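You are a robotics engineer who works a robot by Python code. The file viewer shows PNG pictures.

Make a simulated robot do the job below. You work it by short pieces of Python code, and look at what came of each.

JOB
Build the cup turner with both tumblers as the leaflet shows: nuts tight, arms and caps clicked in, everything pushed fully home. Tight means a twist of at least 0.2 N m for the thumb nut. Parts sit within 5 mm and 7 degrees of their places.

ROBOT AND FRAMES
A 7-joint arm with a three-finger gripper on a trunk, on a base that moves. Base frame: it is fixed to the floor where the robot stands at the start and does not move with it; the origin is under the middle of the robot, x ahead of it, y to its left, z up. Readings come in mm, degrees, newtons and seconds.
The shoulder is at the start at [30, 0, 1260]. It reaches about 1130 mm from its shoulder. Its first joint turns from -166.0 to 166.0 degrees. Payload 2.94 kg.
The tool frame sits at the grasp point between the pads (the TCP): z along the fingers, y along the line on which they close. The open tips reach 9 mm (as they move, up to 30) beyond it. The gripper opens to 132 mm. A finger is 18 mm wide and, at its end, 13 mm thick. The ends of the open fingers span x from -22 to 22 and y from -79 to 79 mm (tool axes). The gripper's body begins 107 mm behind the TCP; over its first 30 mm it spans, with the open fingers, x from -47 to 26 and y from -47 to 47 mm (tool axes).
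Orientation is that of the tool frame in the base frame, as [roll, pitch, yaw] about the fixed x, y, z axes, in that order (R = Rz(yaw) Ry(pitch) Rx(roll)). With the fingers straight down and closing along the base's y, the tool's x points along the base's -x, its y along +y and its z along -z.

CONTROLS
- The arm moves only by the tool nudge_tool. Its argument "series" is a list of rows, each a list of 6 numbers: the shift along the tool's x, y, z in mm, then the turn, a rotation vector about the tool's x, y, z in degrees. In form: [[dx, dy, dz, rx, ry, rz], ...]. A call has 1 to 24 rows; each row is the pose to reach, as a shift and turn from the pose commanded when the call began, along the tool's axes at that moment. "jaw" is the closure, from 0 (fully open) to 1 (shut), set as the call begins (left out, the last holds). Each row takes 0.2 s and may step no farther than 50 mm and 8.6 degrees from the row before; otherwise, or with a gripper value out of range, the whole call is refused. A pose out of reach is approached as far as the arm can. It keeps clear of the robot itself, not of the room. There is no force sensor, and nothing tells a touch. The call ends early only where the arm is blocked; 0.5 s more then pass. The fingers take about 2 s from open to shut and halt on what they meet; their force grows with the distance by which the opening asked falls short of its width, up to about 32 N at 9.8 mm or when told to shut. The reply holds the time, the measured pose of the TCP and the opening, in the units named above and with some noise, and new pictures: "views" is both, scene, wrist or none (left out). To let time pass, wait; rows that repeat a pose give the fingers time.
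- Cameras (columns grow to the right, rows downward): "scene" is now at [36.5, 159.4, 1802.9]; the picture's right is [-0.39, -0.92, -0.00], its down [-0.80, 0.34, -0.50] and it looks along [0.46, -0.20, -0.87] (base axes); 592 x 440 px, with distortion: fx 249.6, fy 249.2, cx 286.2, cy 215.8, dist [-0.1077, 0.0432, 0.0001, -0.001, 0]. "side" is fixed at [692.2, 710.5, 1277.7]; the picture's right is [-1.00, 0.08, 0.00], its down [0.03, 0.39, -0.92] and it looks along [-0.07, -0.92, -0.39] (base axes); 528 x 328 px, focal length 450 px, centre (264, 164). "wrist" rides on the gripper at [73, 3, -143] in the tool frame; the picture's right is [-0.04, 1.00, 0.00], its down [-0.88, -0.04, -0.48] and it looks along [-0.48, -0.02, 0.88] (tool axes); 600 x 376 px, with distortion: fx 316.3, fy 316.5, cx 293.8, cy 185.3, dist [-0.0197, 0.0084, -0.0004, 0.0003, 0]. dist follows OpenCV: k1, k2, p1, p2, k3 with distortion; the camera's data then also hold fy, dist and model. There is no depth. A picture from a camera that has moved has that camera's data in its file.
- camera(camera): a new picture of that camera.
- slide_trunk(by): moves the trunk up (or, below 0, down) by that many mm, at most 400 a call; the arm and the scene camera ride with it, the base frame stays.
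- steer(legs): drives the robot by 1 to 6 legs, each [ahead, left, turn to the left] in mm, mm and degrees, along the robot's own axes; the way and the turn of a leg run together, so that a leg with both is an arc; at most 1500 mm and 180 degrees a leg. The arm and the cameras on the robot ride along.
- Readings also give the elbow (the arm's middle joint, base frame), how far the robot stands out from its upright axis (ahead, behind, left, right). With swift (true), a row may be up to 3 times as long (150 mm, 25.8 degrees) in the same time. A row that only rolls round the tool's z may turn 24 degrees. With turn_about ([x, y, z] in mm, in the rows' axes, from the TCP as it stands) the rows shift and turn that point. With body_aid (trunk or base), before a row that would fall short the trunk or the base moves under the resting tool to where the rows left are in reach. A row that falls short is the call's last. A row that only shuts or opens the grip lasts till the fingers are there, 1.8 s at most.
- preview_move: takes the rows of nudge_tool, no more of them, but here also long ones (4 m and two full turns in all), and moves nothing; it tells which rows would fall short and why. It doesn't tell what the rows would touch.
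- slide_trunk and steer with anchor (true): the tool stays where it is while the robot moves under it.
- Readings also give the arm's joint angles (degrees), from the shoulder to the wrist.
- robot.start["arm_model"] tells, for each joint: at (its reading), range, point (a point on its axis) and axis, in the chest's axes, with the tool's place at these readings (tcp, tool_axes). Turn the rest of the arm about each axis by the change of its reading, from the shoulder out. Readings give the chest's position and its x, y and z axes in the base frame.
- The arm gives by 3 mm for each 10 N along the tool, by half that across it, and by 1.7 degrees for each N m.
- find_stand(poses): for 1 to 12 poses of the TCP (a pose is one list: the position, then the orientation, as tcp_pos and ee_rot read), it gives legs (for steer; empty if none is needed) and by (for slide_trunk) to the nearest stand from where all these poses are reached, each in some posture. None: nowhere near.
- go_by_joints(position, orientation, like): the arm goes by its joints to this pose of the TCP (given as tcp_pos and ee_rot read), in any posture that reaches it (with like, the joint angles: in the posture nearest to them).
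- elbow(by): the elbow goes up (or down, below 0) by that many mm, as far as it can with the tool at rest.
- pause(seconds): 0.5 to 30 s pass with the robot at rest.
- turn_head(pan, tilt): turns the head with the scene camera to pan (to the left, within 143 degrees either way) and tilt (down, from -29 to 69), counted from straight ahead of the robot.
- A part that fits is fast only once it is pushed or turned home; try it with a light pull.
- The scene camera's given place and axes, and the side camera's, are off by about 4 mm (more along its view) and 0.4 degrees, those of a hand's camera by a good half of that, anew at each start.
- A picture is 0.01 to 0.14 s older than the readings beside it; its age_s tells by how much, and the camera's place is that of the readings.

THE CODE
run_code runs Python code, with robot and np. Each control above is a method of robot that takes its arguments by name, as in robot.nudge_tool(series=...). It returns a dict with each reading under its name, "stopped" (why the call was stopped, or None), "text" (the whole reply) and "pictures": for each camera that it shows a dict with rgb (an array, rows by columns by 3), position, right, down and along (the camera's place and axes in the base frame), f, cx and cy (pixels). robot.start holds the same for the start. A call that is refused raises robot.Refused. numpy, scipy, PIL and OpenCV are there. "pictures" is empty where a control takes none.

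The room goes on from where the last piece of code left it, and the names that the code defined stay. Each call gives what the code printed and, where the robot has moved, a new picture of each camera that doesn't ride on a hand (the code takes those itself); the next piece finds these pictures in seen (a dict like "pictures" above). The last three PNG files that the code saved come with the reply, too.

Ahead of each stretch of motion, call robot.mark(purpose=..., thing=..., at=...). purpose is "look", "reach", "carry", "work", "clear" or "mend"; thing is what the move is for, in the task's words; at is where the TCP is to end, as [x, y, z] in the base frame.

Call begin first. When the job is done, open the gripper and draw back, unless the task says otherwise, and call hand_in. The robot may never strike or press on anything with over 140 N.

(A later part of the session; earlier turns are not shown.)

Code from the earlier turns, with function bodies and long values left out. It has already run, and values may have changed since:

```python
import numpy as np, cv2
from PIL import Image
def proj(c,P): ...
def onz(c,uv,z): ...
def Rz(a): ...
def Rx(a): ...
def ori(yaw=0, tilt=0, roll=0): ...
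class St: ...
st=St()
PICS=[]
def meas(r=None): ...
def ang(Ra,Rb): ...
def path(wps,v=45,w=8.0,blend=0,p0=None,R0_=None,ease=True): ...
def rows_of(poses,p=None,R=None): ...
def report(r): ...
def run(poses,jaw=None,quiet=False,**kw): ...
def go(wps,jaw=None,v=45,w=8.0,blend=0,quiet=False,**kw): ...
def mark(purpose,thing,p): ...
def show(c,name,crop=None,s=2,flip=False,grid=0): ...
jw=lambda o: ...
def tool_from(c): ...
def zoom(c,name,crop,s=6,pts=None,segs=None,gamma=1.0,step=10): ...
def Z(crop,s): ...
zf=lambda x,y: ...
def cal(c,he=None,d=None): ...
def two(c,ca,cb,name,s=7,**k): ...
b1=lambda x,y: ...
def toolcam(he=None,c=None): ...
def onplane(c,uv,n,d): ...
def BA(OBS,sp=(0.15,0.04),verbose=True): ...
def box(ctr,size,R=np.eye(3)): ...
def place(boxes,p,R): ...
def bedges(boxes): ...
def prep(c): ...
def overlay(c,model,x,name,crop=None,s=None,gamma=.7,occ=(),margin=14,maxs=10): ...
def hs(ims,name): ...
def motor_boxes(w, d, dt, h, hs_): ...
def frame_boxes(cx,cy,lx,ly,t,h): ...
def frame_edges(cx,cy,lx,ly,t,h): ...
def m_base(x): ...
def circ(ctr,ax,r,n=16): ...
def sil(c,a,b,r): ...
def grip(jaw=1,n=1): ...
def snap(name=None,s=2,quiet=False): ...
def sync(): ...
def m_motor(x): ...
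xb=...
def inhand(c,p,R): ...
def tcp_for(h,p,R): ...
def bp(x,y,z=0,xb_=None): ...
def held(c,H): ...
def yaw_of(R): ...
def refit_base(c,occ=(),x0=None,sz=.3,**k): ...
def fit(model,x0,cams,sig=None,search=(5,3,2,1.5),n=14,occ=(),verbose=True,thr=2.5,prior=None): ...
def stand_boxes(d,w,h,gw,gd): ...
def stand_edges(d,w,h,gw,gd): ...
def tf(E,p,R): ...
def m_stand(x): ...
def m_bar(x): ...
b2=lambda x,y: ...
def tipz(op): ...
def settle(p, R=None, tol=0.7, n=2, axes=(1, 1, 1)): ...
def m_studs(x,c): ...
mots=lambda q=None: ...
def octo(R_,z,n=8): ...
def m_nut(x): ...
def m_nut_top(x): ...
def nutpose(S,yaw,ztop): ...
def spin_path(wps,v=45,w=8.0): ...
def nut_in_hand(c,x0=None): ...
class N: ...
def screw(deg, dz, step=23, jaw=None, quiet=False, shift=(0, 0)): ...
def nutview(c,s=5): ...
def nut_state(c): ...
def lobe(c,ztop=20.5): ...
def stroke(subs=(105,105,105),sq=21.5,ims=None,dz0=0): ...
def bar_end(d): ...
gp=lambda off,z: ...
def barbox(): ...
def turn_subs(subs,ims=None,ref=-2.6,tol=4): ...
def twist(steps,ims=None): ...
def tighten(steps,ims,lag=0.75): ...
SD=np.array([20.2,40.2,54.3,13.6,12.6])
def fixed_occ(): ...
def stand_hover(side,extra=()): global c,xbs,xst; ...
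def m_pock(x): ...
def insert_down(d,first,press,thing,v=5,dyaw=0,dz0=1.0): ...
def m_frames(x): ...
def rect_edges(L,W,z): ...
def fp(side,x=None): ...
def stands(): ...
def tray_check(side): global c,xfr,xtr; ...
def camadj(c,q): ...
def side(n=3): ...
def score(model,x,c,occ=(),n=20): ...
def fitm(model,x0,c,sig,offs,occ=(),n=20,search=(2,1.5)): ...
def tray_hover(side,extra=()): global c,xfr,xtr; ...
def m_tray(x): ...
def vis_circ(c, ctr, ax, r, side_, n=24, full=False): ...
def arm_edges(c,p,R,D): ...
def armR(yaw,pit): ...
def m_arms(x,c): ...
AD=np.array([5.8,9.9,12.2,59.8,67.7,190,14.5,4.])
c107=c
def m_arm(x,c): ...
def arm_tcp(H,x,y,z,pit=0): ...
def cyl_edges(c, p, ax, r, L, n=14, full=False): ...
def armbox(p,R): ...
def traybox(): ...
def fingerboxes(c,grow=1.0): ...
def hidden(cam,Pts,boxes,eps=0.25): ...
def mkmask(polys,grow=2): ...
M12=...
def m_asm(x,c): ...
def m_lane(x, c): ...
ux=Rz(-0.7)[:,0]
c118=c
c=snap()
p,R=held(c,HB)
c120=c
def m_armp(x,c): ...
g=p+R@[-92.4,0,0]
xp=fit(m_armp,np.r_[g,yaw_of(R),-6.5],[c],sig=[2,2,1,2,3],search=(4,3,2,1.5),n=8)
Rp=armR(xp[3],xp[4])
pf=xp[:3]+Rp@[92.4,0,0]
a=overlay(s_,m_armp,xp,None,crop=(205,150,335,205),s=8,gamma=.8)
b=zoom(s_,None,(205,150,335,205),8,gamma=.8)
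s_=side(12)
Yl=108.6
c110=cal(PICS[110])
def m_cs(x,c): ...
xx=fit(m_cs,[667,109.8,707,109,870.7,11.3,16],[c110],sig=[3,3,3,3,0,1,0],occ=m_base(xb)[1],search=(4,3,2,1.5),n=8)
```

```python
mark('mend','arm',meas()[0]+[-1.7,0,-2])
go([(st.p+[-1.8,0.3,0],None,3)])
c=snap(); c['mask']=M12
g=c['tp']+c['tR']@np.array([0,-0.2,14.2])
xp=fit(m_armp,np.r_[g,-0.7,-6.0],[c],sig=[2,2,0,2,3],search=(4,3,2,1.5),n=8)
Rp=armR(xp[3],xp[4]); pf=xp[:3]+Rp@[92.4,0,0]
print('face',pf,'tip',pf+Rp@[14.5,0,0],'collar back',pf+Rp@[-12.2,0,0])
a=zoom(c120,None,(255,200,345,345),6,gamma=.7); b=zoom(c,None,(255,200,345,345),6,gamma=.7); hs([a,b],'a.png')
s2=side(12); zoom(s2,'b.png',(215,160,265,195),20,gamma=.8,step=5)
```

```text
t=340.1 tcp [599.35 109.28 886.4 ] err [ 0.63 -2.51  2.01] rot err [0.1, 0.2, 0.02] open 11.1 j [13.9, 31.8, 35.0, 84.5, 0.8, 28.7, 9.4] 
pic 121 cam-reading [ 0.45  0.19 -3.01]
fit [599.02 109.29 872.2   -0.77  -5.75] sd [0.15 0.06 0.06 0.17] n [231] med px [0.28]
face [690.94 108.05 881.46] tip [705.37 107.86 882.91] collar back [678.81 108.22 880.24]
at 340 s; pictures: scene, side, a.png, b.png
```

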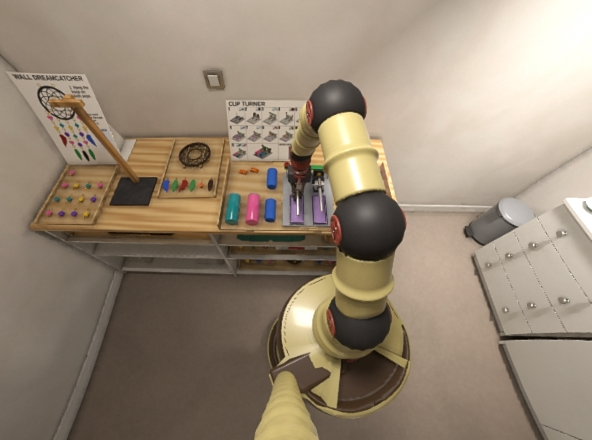

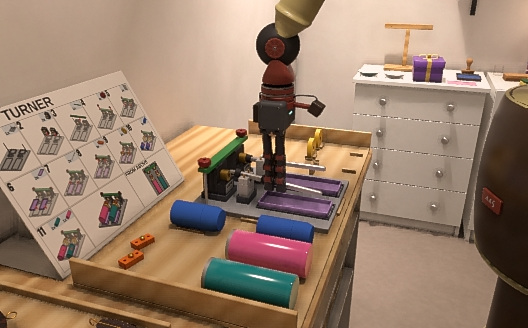

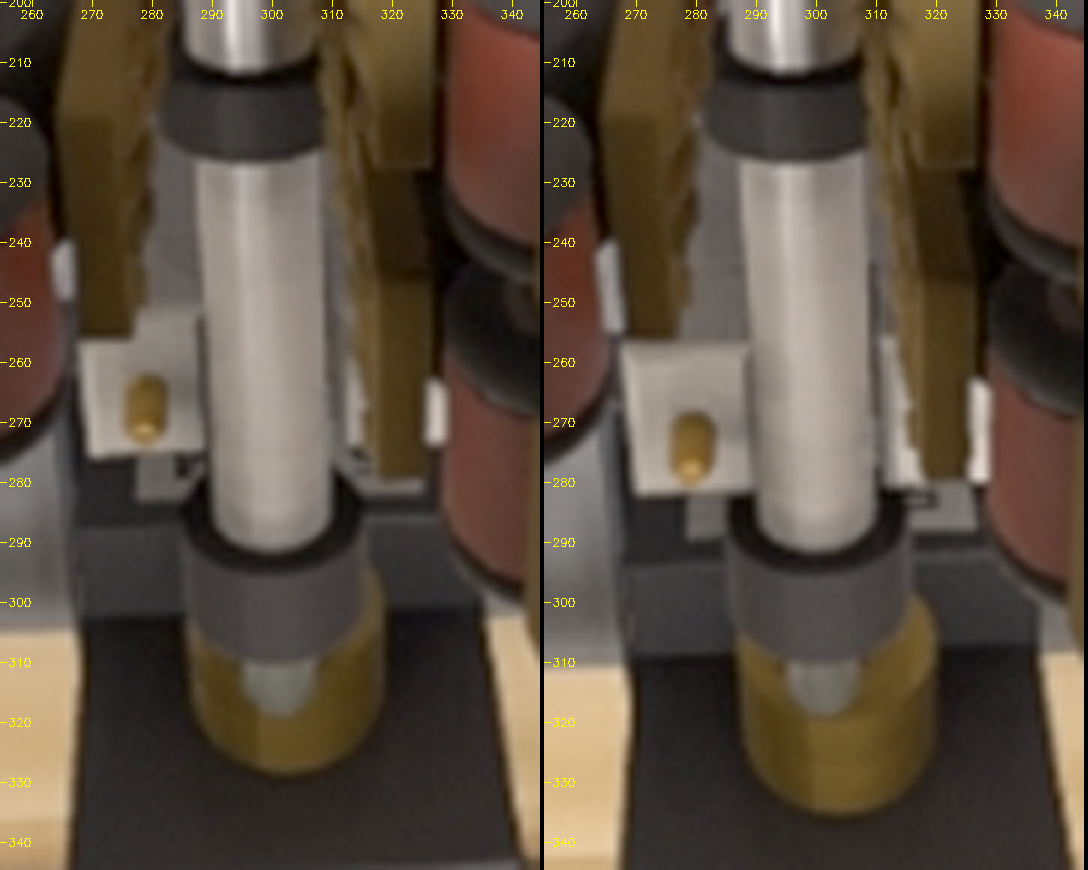

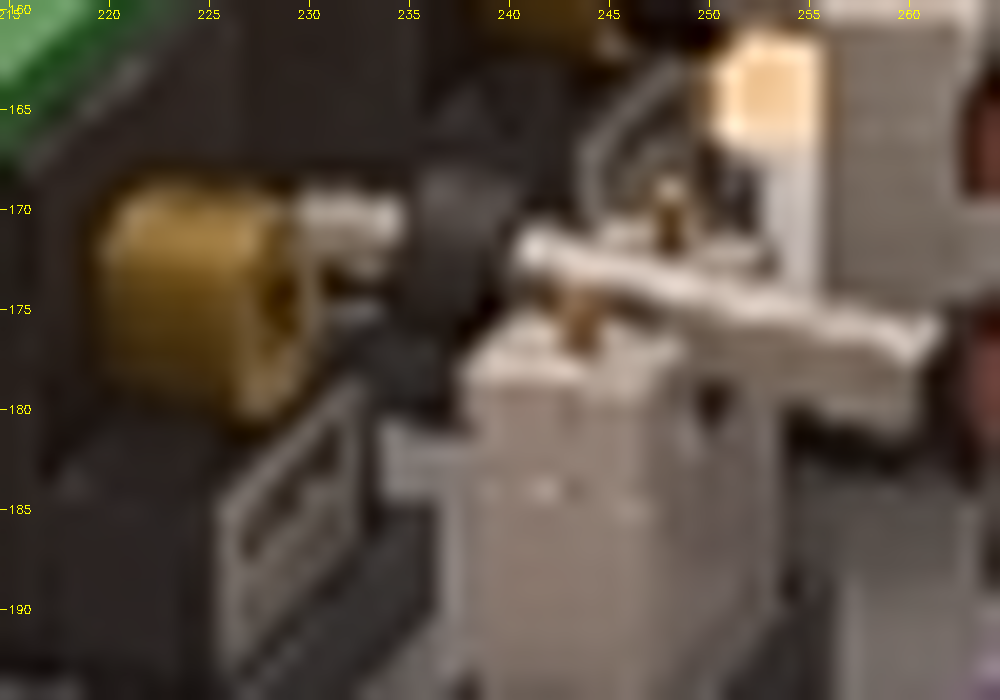

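```python
HB2=inhand(c,pf,Rp)
pm,Rm_=meas()
g0=xp[:3].copy()
Rn=armR(-0.8,0); gn=np.array([g0[0]+0.3,g0[1]+0.5,870.6])
pt,Rt=tcp_for(HB2,gn+Rn@[92.4,0,0],Rn); print(pt,pt-pm)
dR=Rt@Rm_.T
go([(st.p+(pt-pm),dR@st.R)],w=1.5)
c=snap(); c['mask']=M12
p,R=held(c,HB2); print('arm',p)
g=p+R@[-92.4,0,0]
xp=fit(m_armp,np.r_[g,-0.7,0],[c],sig=[2,2,0,2,3],search=(4,3,2,1.5),n=8)
a=zoom(PICS[112],None,(255,200,345,345),6,gamma=.7); b=zoom(c,None,(255,200,345,345),6,gamma=.7); hs([a,b],'a.png')
s2=side(8); zoom(s2,'b.png',(215,160,265,195),20,gamma=.8,step=5)
```

```text
[601.07 109.76 884.7 ] [ 1.72  0.48 -1.7 ]
t=341.2 tcp [601.21 112.04 885.2 ] err [ 0.77 -0.23  2.51] rot err [-0.11, -0.35, 0.26] open 11.1 j [14.1, 35.3, 32.7, 80.9, 1.8, 36.2, 8.2] 
pic 122 cam-reading [ 0.27 -1.27 -0.96]
arm [691.98 111.13 871.98]
fit [597.62 112.   871.09  -0.56  -2.29] sd [0.18 0.07 0.06 0.21] n [195] med px [0.3]
at 341 s; pictures: scene, side, a.png, b.png
```

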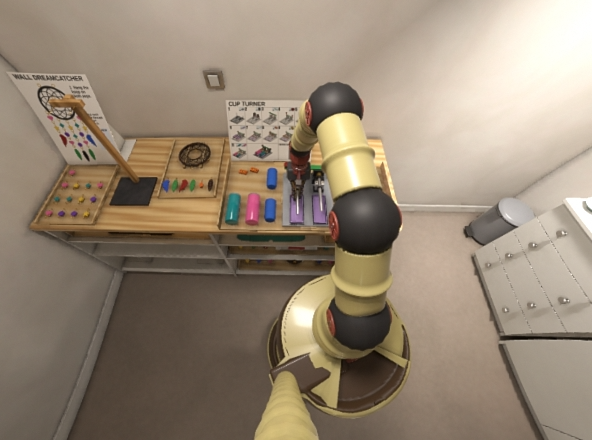

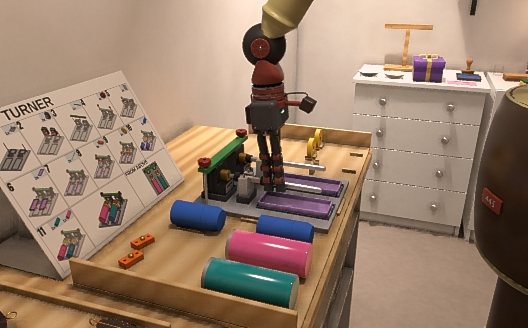

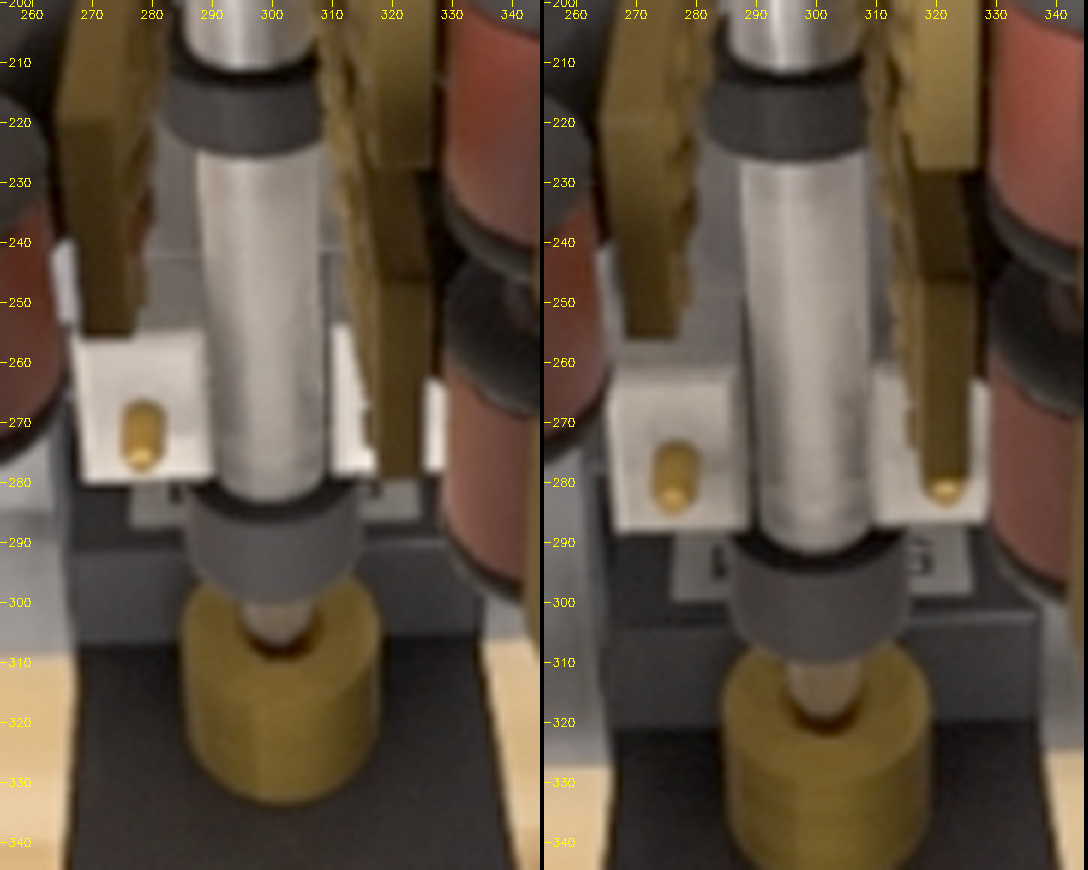

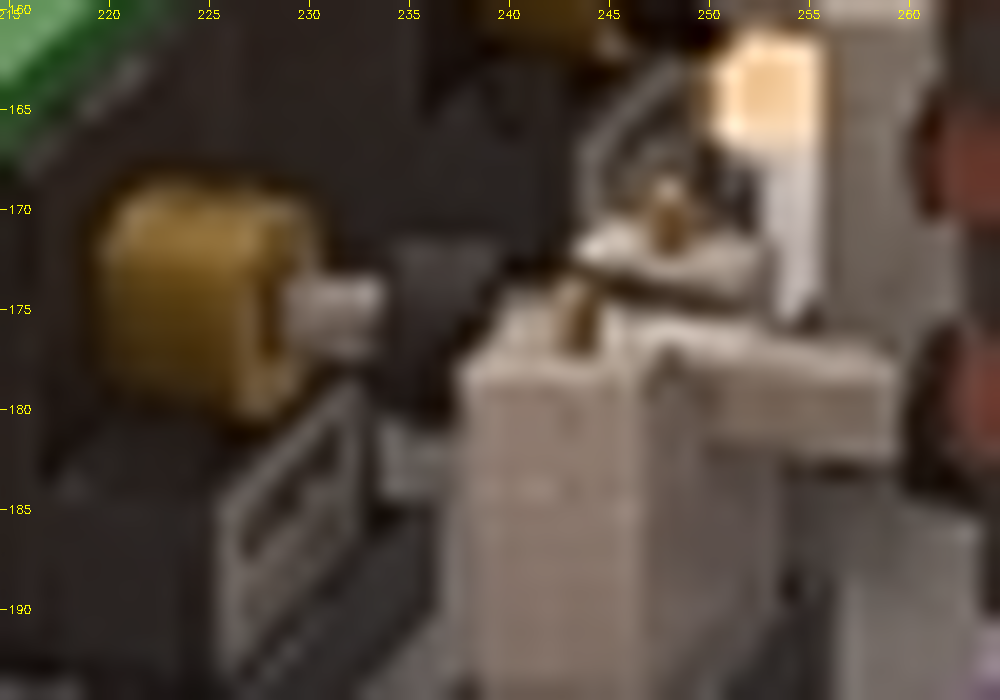

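```python
p_in=st.p.copy(); m0=meas()[0]
mark('work','arm',m0+ux*15.5)
go([(p_in+ux*15.0+[0,-0.4,0.3],None,3.5)])
c=snap(quiet=True); c['mask']=M12; c123=c
p_mid=st.p.copy(); print(meas()[0]-m0)
s2=side(4); zoom(s2,'b.png',(205,150,335,205),8,gamma=.8)
zoom(c,'a.png',(255,200,345,345),6,gamma=.7)
```

```text
t=342.6 tcp [613.6  110.85 885.6 ] err [-1.85 -0.84  2.61] rot err [-0.01, -0.25, 0.55] open 11.1 j [14.4, 37.6, 30.4, 79.8, 1.8, 37.5, 7.8] 
[12.38 -1.2   0.4 ]
at 343 s; pictures: scene, side, b.png, a.png
```

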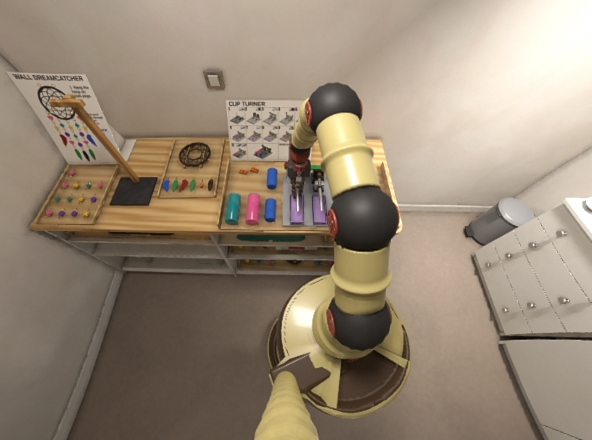

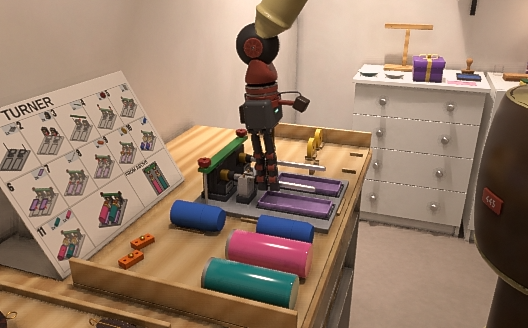

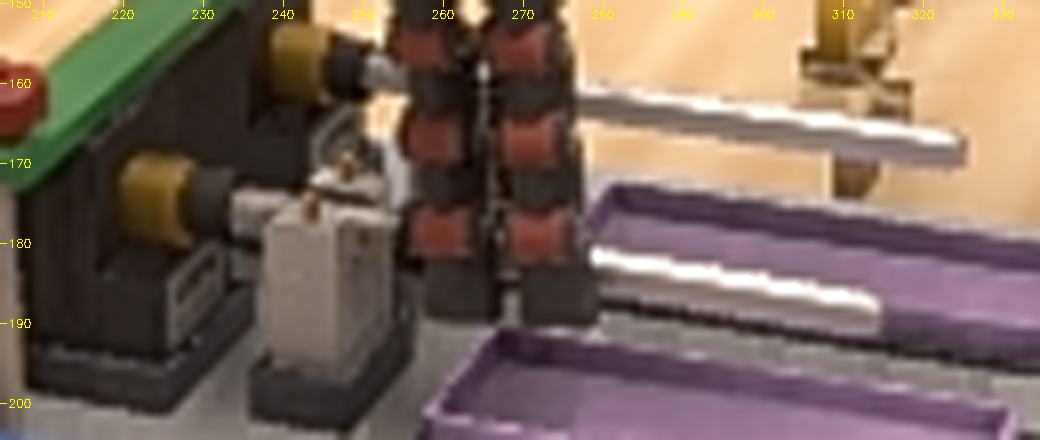

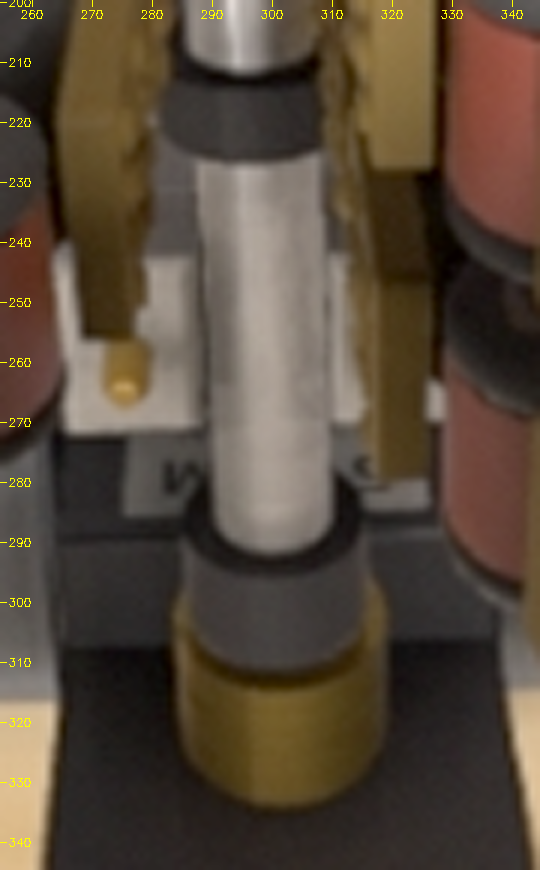

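```python
go([(p_mid+ux*5.5,None,2.5)])
c124=snap(quiet=True); m1=meas()[0]
go([(np.array([m1[0]-3.3,st.p[1],st.p[2]]),None,3)])
c125=snap(quiet=True)
hs([zoom(k,None,(265,240,335,345),6,gamma=.7) for k in(c123,c124,c125)],'a.png')
```

```text
t=343.3 tcp [615.72 110.46 885.6 ] err [-5.22 -1.17  2.61] rot err [-0.0, 0.05, 0.15] open 11.1 j [14.4, 38.2, 29.9, 79.1, 1.9, 38.4, 7.9] 
t=344.3 tcp [615.72 110.46 885.7 ] err [ 3.3  -1.17  2.71] rot err [0.1, 0.05, 0.04] open 11.1 j [14.4, 37.5, 30.2, 79.9, 1.9, 37.7, 7.8]
at 344 s; pictures: scene, side, a.png
```

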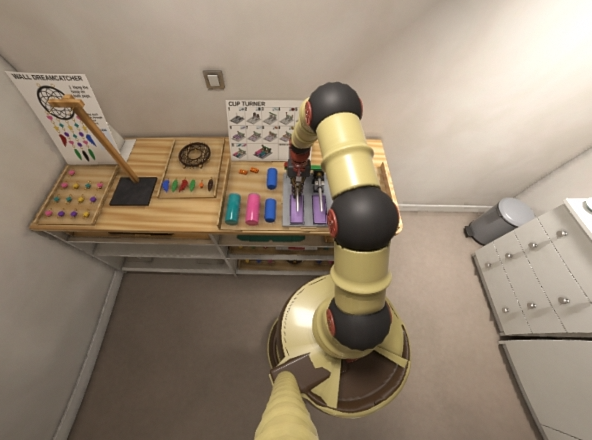

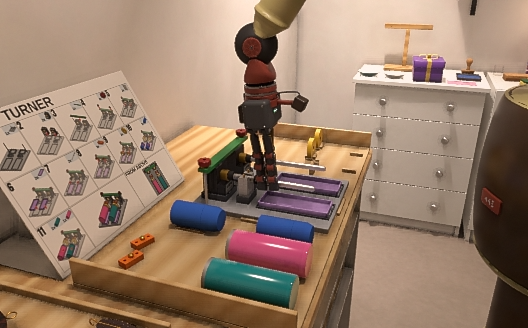

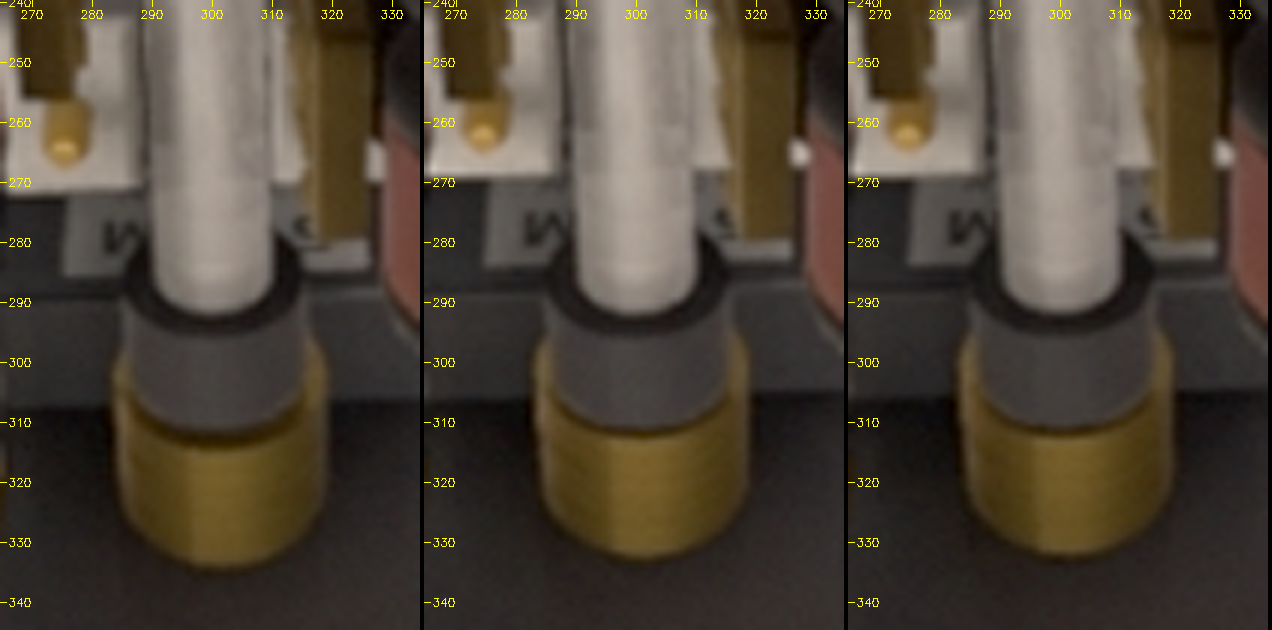

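```python
for i in [47,86,87,118,119,88,89]:
    c_=cal(PICS[i]); print(i,np.round(c_['tp']),round(yaw_of(c_['tR'])),np.round(proj(c_,np.array([[781.3,376,821],[793.8,321.3,821]]))).tolist())
def around(c,P,half=(45,35),s=6,**k):
    q=proj(c,np.array([P],float))[0].astype(int); H,W=c['rgb'].shape[:2]
    return (max(0,q[0]-half[0]),max(0,q[1]-half[1]),min(W,q[0]+half[0]),min(H,q[1]+half[1]))
c86=cal(PICS[86]); c47=cal(PICS[47])
zoom(c86,'a.png',around(c86,[787,349,821],(80,70)),6,gamma=.8)
zoom(c47,'b.png',around(c47,[787,349,821],(80,70)),6,gamma=.8)
zoom(c118,'c.png',(470,250,600,320),7,gamma=.8)
```

```text
47 [745. 155. 990.] -7 [[65.0, 101.0], [112.0, 78.0]]
86 [743. 352. 909.] 102 [[352.0, 100.0], [349.0, 170.0]]
87 [738. 350. 865.] 102 [[373.0, 116.0], [368.0, 197.0]]
118 [599. 110. 907.] 179 [[566.0, 286.0], [509.0, 297.0]]
119 [600. 110. 901.] 179 [[571.0, 290.0], [512.0, 301.0]]
88 [668. 113. 897.] 87 [[752.0, -1268.0], [593.0, -475.0]]
89 [668. 109. 878.] 89 [[1192.0, -2290.0], [700.0, -611.0]]
at 344 s; pictures: a.png, b.png, c.png
```

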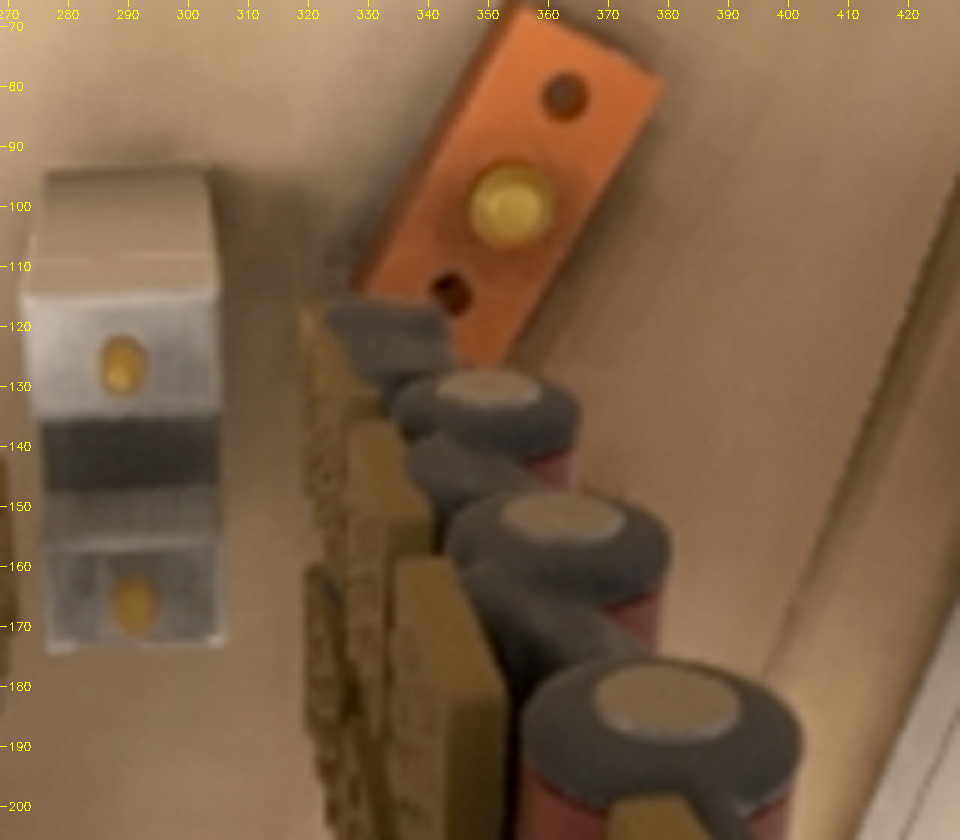

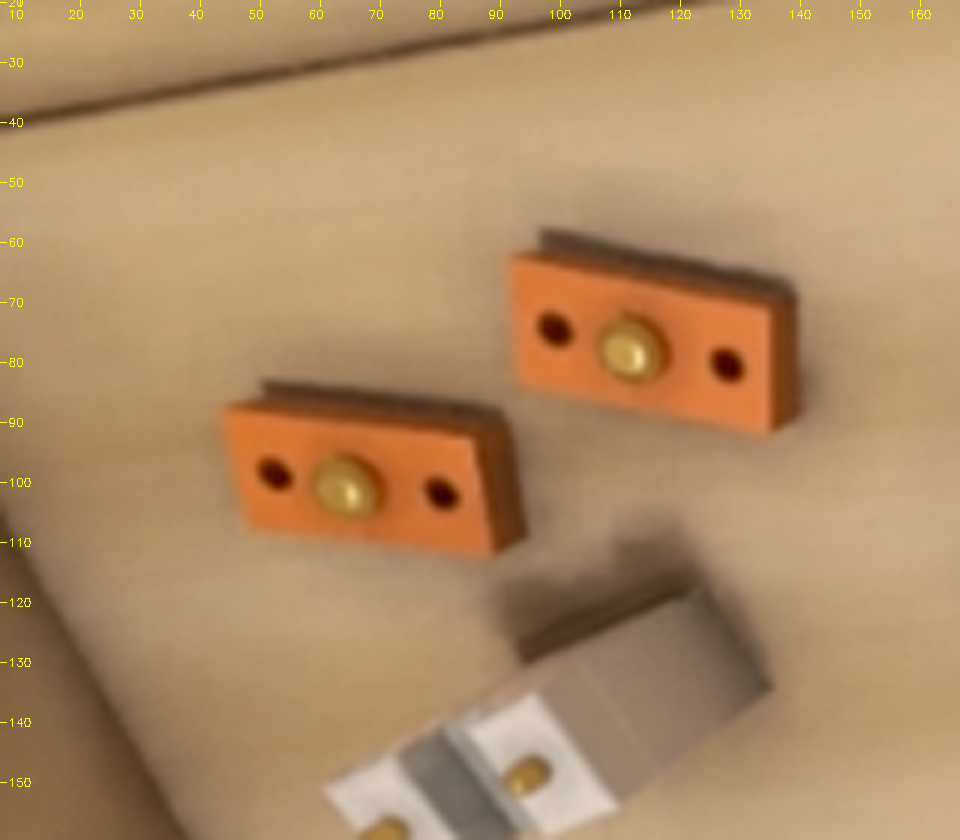

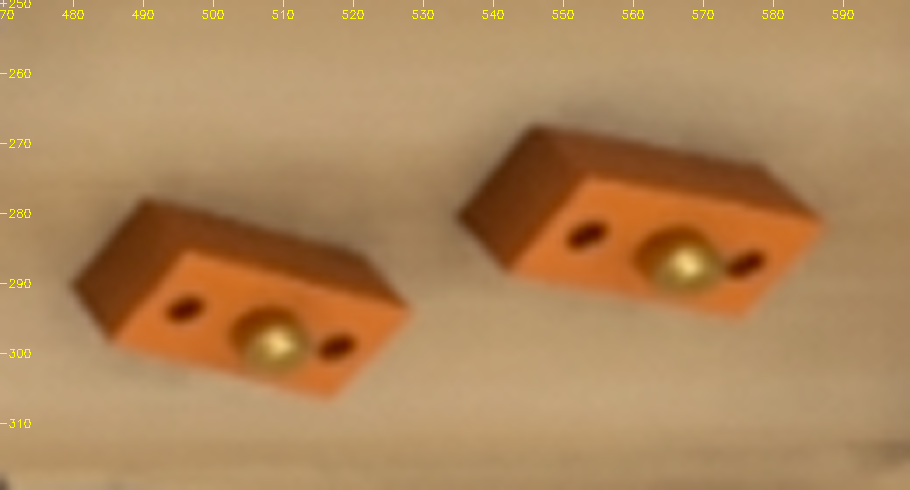

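```python
CD=np.array([20,40,12.])
def cap_model(p,R,D,holes=True):
    B=place([box([0,0,D[2]/2],D)],p,R); E=bedges(B)
    if holes:
        for s in(-13,13): E+=circ(p+R@[0,s,D[2]+.05],R[:,2],2.8,8)
    return E,B
def knob(p,R,D=None): D=CD if D is None else D; return place([box([0,0,D[2]+2.5],[9,9,5])],p,R)
def m_caps(x):
    E=[];B=[]
    for k in(0,1):
        p=np.array([x[3*k],x[3*k+1],x[6]]);R=Rz(x[3*k+2])
        e,b=cap_model(p,R,x[7:10]); E+=e;B+=b+knob(p,R,x[7:10])
    return E,B
c118.pop('mask',None)
xc=np.array([781.3,376,-16,793.8,321.3,-21.7,808.5,20,40,12])
xc=fit(m_caps,xc,[c86,c47,c118],sig=[3,3,3,3,3,3,1,2,2,2],search=(5,3,2,1.5),n=8)
a=overlay(c47,m_caps,xc,'a.png'); b=overlay(c118,m_caps,xc,'b.png')
```

```text
fit [781.96 376.22 -16.77 793.75 320.6  -21.71 808.01  19.64  40.35  11.12] sd [0.11 0.12 0.4  0.14 0.17 0.65 0.26 0.17 0.22 0.26] n [130, 373, 199] med px [0.36, 0.4, 0.2]
at 344 s; pictures: a.png, b.png
```

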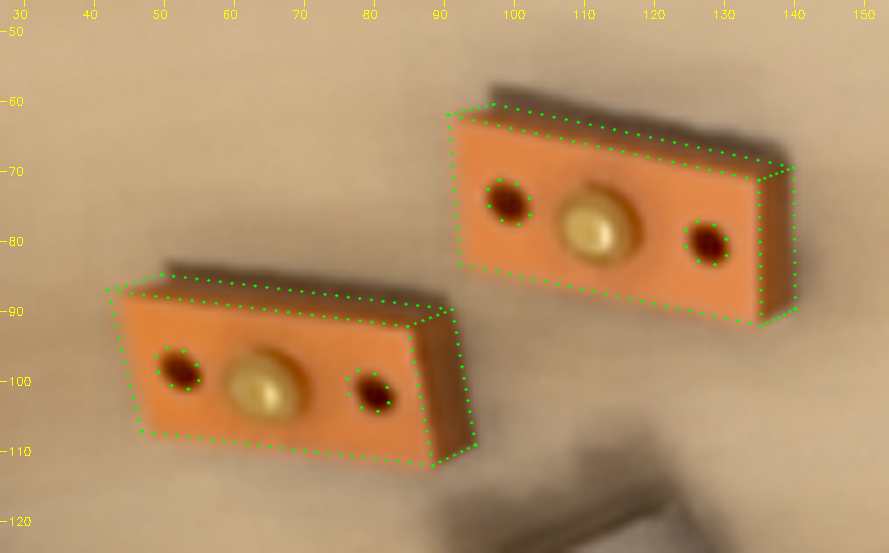

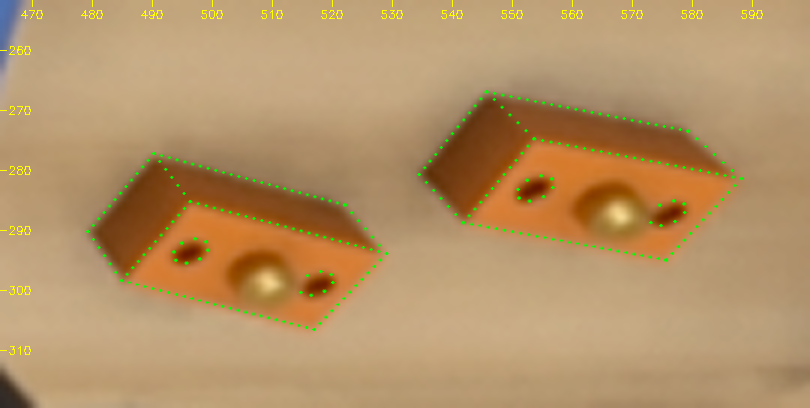

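```python
CD=np.array([19.8,40.1,11.8])
pm,Rm_=meas()
mark('clear','arm',[pm[0],pm[1],915])
go([(np.array([pm[0]-0.3,pm[1]+0.6,pm[2]-1.5]),None)],jaw=jw(25),quiet=True)
grip(jw(25))
go([(np.array([pm[0]-1,pm[1],915]),ori(-1),15)],quiet=True)
gc=np.array([xc[0],xc[1],839.8])
mark('reach','cap',gc)
go([(np.array([pm[0]+20,pm[1]+45,925]),ori(-4),35),(gc+[-25,-40,75],ori(-14),45),(gc+[0,0,28],ori(xc[2]),25)],jaw=jw(52))
c=snap('a.png')
def m_cap(x):
    p=np.array([x[0],x[1],x[3]]);R=Rz(x[2]); e,b=cap_model(p,R,CD); return e,b+knob(p,R)
x1=fit(m_cap,np.r_[xc[:3],808.5],[c],sig=[3,3,3,.3],search=(5,3,2,1.5),n=8)
overlay(c,m_cap,x1,'b.png')
print(inhand(c,[x1[0],x1[1],808.5],np.eye(3))[0])
```

```text
t=345.5 tcp [615.42 109.89 884.  ] err [-0.   -1.17 -0.2 ] rot err [0.1, 0.05, 0.14] open 25.0 j [14.4, 37.6, 30.2, 79.7, 1.9, 37.8, 7.8] 
t=349.1 tcp [782.21 375.63 868.9 ] err [ 0.25 -0.59  1.1 ] rot err [0.26, -0.18, 0.17] open 52.2 j [-2.3, 75.4, 8.1, 34.5, 0.3, 61.3, 42.1] 
pic 126 cam-reading [-1.17 -1.32 -0.67]
fit [783.16 376.53 -16.56 808.43] sd [0.14 0.11 0.47 0.29] n [186] med px [0.27]
[-0.54  0.81 60.41]
at 349 s; pictures: scene, side, a.png, b.png
```

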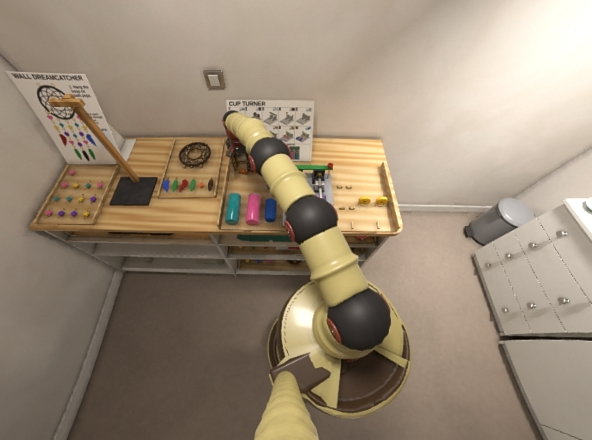

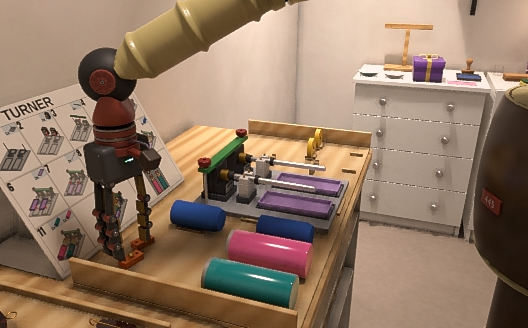

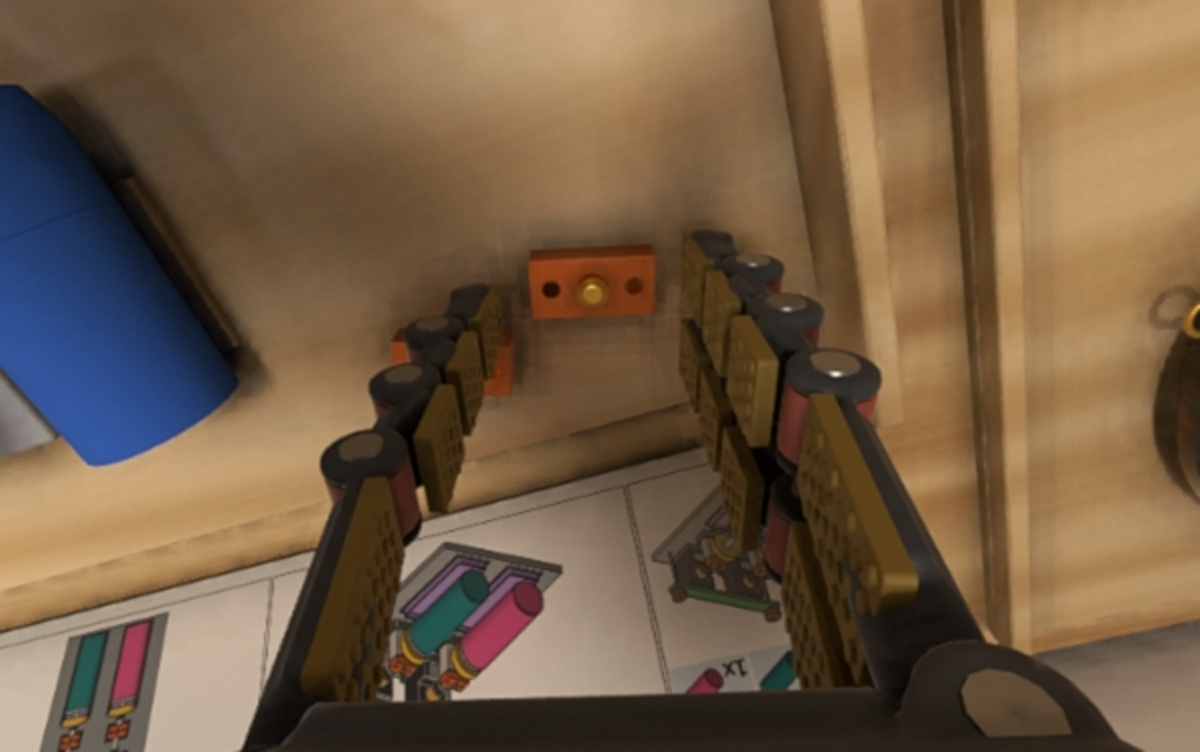

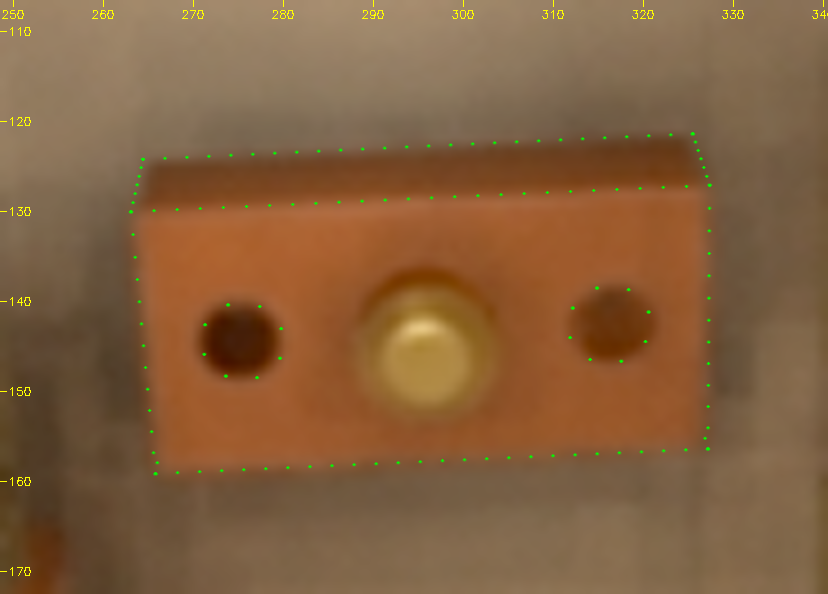

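```python
d=np.array([x1[0],x1[1],0])-np.r_[meas()[0][:2],0]
pt=st.p+d; pt[2]=839.3
go([(pt+[0,0,7],ori(-16.7),12),(pt,None,5)])
c=snap(quiet=True)
x1=fit(m_cap,x1,[c],sig=[3,3,3,1.5],search=(5,3,2,1.5),n=8)
print(inhand(c,[x1[0],x1[1],x1[3]],np.eye(3))[0], 'tips',meas()[0][2]-tipz(52))
```

```text
t=350.4 tcp [782.79 377.84 841.5 ] err [-0.12  0.73  2.2 ] rot err [0.0, -0.0, 0.1] open 52.2 j [-2.4, 79.7, 6.8, 31.3, 0.2, 61.7, 42.3] 
fit [782.35 376.29 -16.64 807.32] sd [0.28 0.13 0.42 0.67] n [186] med px [0.28]
[-0.03 -1.61 34.18] tips 812.1867176331866
at 350 s; pictures: scene, side
```

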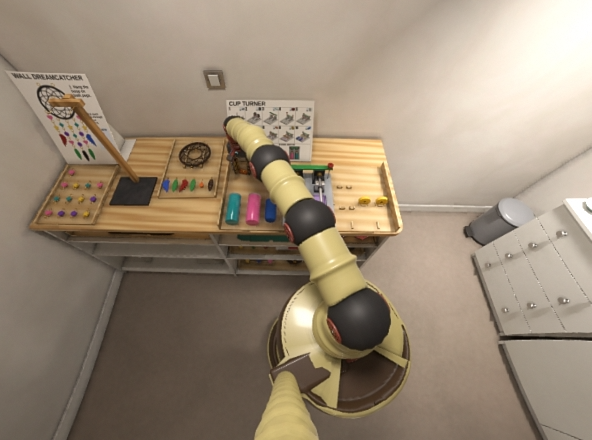

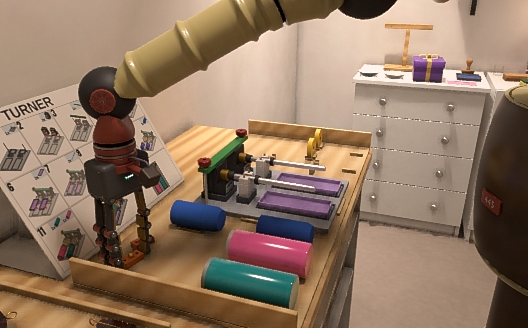

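```python
go([(st.p+st.R@np.array([0,-1.2,2.4]),None)],jaw=1,quiet=True)
grip(1)
c=snap('a.png')
x1=fit(m_cap,np.r_[x1[:3],808.3],[c],sig=[3,3,3,.7],search=(5,3,2,1.5),n=8)
HC=inhand(c,[x1[0],x1[1],x1[3]],Rz(x1[2])); print(HC[0],yaw_of(HC[1]))
overlay(c,m_cap,x1,'b.png')
```

```text
t=352.4 tcp [780.16 375.08 839.6 ] err [-2.4  -0.88  2.7 ] rot err [-0.07, 0.12, 0.1] open 39.8 j [-2.3, 79.2, 7.3, 32.0, 0.0, 61.2, 42.2] 
pic 128 cam-reading [ 0.93 -1.54 -1.  ]
fit [779.86 375.02 -16.6  808.5 ] sd [0.25 0.16 0.44 0.59] n [162] med px [0.26]
[ 0.22 -0.09 31.1 ] -179.99767180166407
at 352 s; pictures: scene, side, a.png, b.png
```

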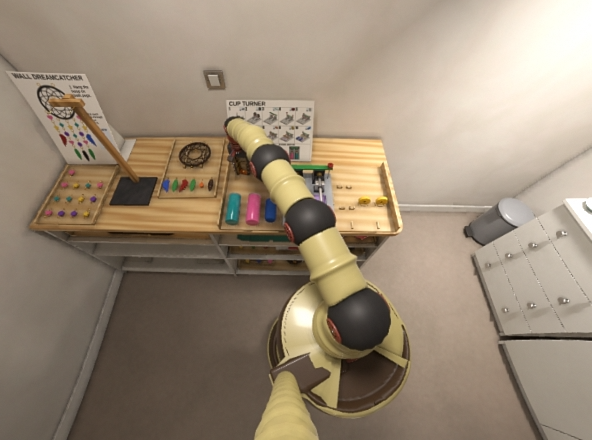

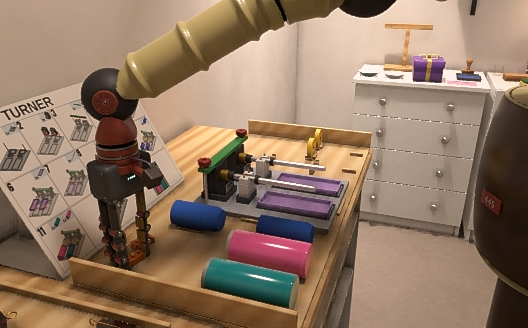

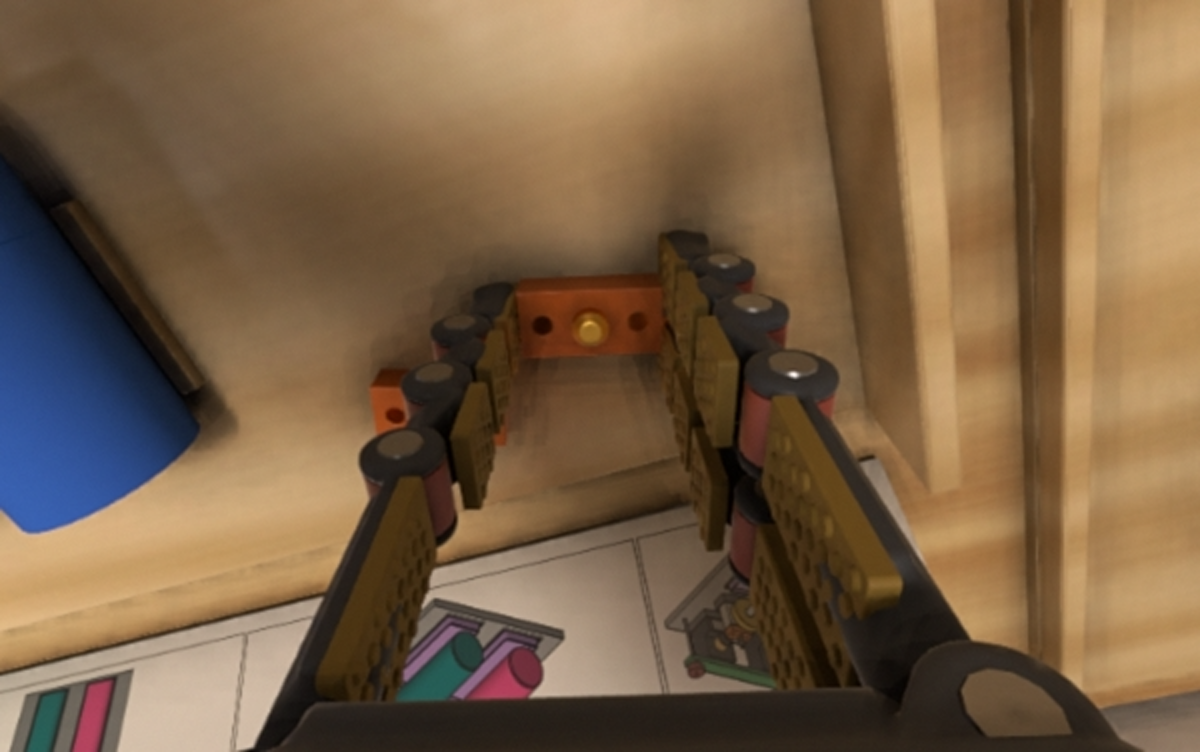

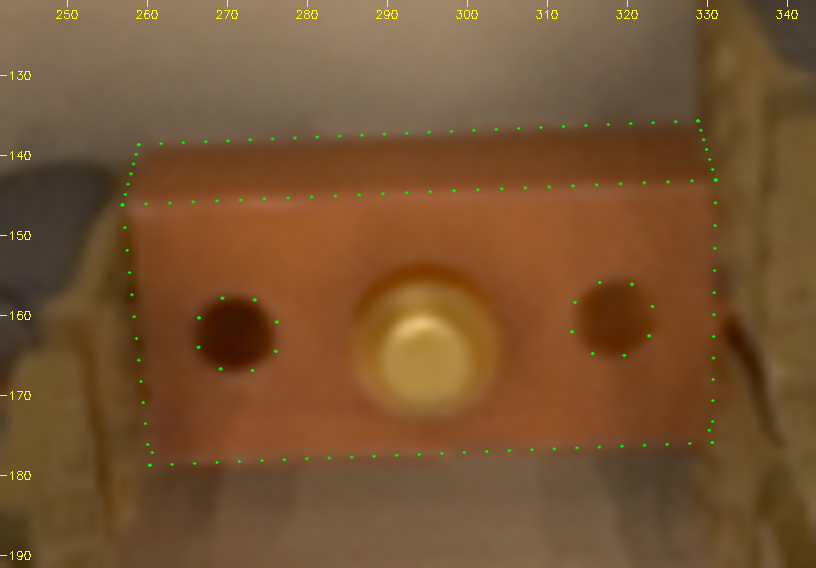

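```python
SL=np.array([667.8,109.8,876.2])
pt,Rt=tcp_for(HC,SL+[0,0,13],Rz(-0.95)); print(pt)
mark('carry','cap',pt-[0,0,13])
p0=st.p.copy()
go([(p0+[0,0,18],None,15),(p0+[-25,-30,70],ori(-13),40),(np.array([690,215,928]),ori(-5),45),(pt+[3,25,8],Rt,40),(pt+[0,0,3],Rt,15),(pt,Rt,5)])
c=snap('a.png')
```

```text
[668.08 109.94 920.3 ]
t=356.1 tcp [668.97 107.91 921.6 ] err [ 0.9  -2.03  1.3 ] rot err [0.1, -0.1, 0.15] open 39.8 j [14.9, 36.5, 29.3, 76.2, 0.1, 37.7, 9.1] 
pic 129 cam-reading [-0.17 -0.18 -0.2 ]
at 356 s; pictures: scene, side, a.png
```

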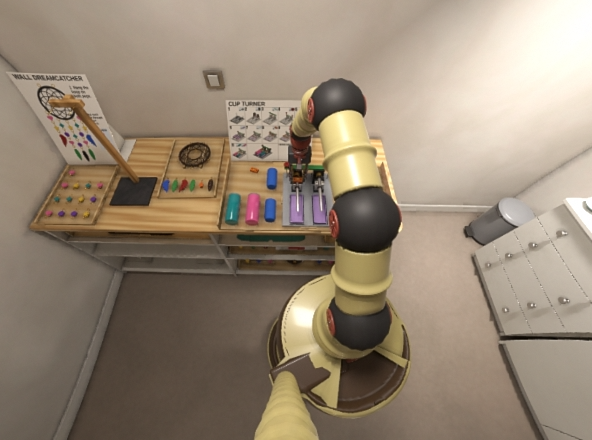

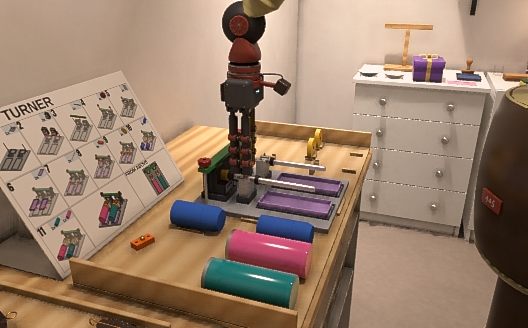

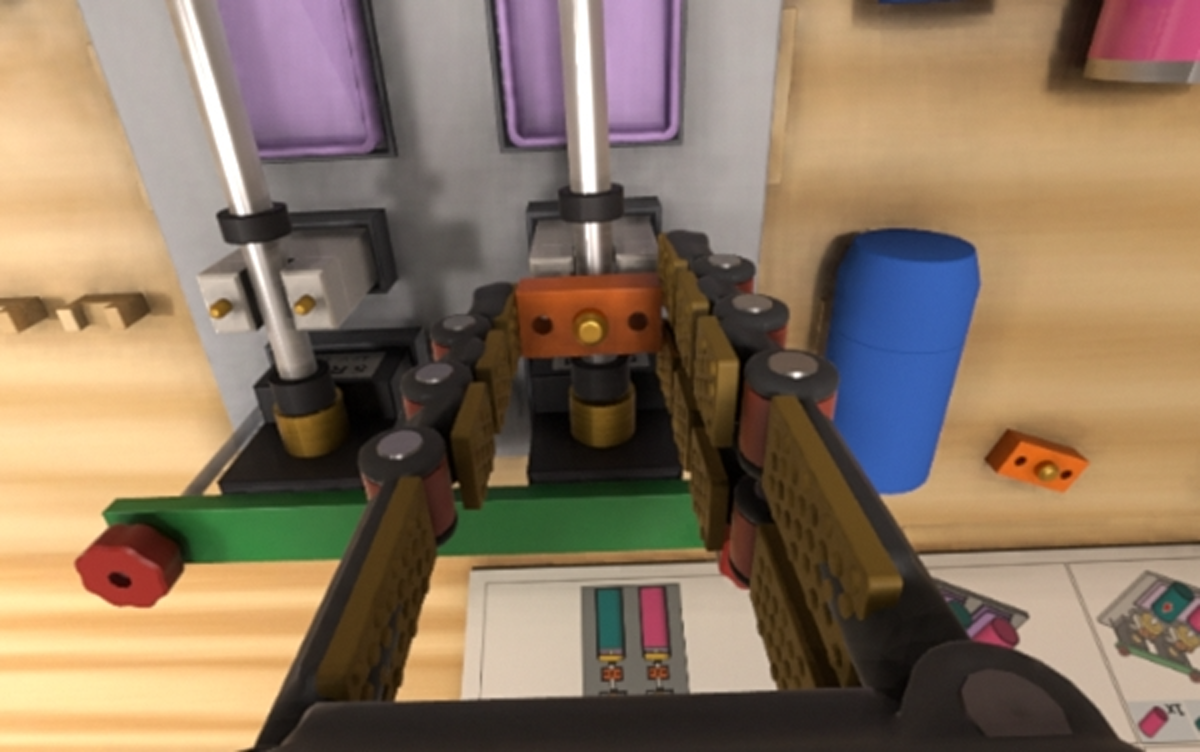

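```python
M40=mkmask([[(473,283),(517,278),(522,360),(482,510),(458,515),(440,545),(385,700),(245,750),(365,490),(358,445),(400,380),(430,320)],
 [(658,232),(708,230),(755,262),(790,315),(840,370),(835,420),(970,645),(1030,645),(1130,752),(780,700),(730,585),(700,548),(660,360)]],1)
c['mask']=M40; c129=c
def m_st1(x):
    p=np.array([x[0],x[1],x[3]]);R=Rz(x[2]); return tf(stand_edges(*SD),p,R),place(stand_boxes(*SD),p,R)
def armocc(): return armbox(bp(-25,52,49.5),Rz(xb[2]))+armbox(bp(-25,-52,49.5),Rz(xb[2]))
def capfix(c,H,S0,name='a.png',sz=0):
    p,R=held(c,H)
    xh=fit(m_cap,[p[0],p[1],yaw_of(R),p[2]],[c],sig=[1,1,1,0],search=(3,2,1.5),n=8)
    print('held',p,yaw_of(R))
    occ=m_cap(xh)[1]+armocc()+m_base(xb)[1]
    xs=fit(m_st1,[S0[0],S0[1],-0.95,821.2],[c],sig=[3,3,1,sz],occ=occ,search=(4,3,2,1.5),n=14)
    a=overlay(c,m_st1,xs,None,crop=(250,90,345,190),s=6,occ=occ); b=zoom(c,None,(250,90,345,190),6,gamma=.6); hs([a,b],name)
    print('stand - cap',xs[:3]-xh[:3]); return xs,xh
xs,xh=capfix(c,HC,SL)
xsr=fit(m_st1,[666,6,-0.95,821.2],[c],sig=[3,3,1,2],occ=armocc()+m_base(xb)[1],search=(4,3,2,1.5),n=14)
overlay(c,m_st1,xsr,'b.png',occ=armocc()+m_base(xb)[1])
```

```text
fit [668.71 107.76  -0.79 890.5 ] sd [0.09 0.14 0.42] n [151] med px [0.26]
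held [668.75 107.82 890.5 ] -0.802328198335933
fit [668.13 109.86  -1.05 821.2 ] sd [0.12 0.13 0.46] n [60] med px [0.13]
stand - cap [-0.58  2.1  -0.26]
fit [667.72   4.38  -1.05 819.42] sd [0.34 0.56 0.36 0.93] n [98] med px [0.3]
at 356 s; pictures: a.png, b.png
```

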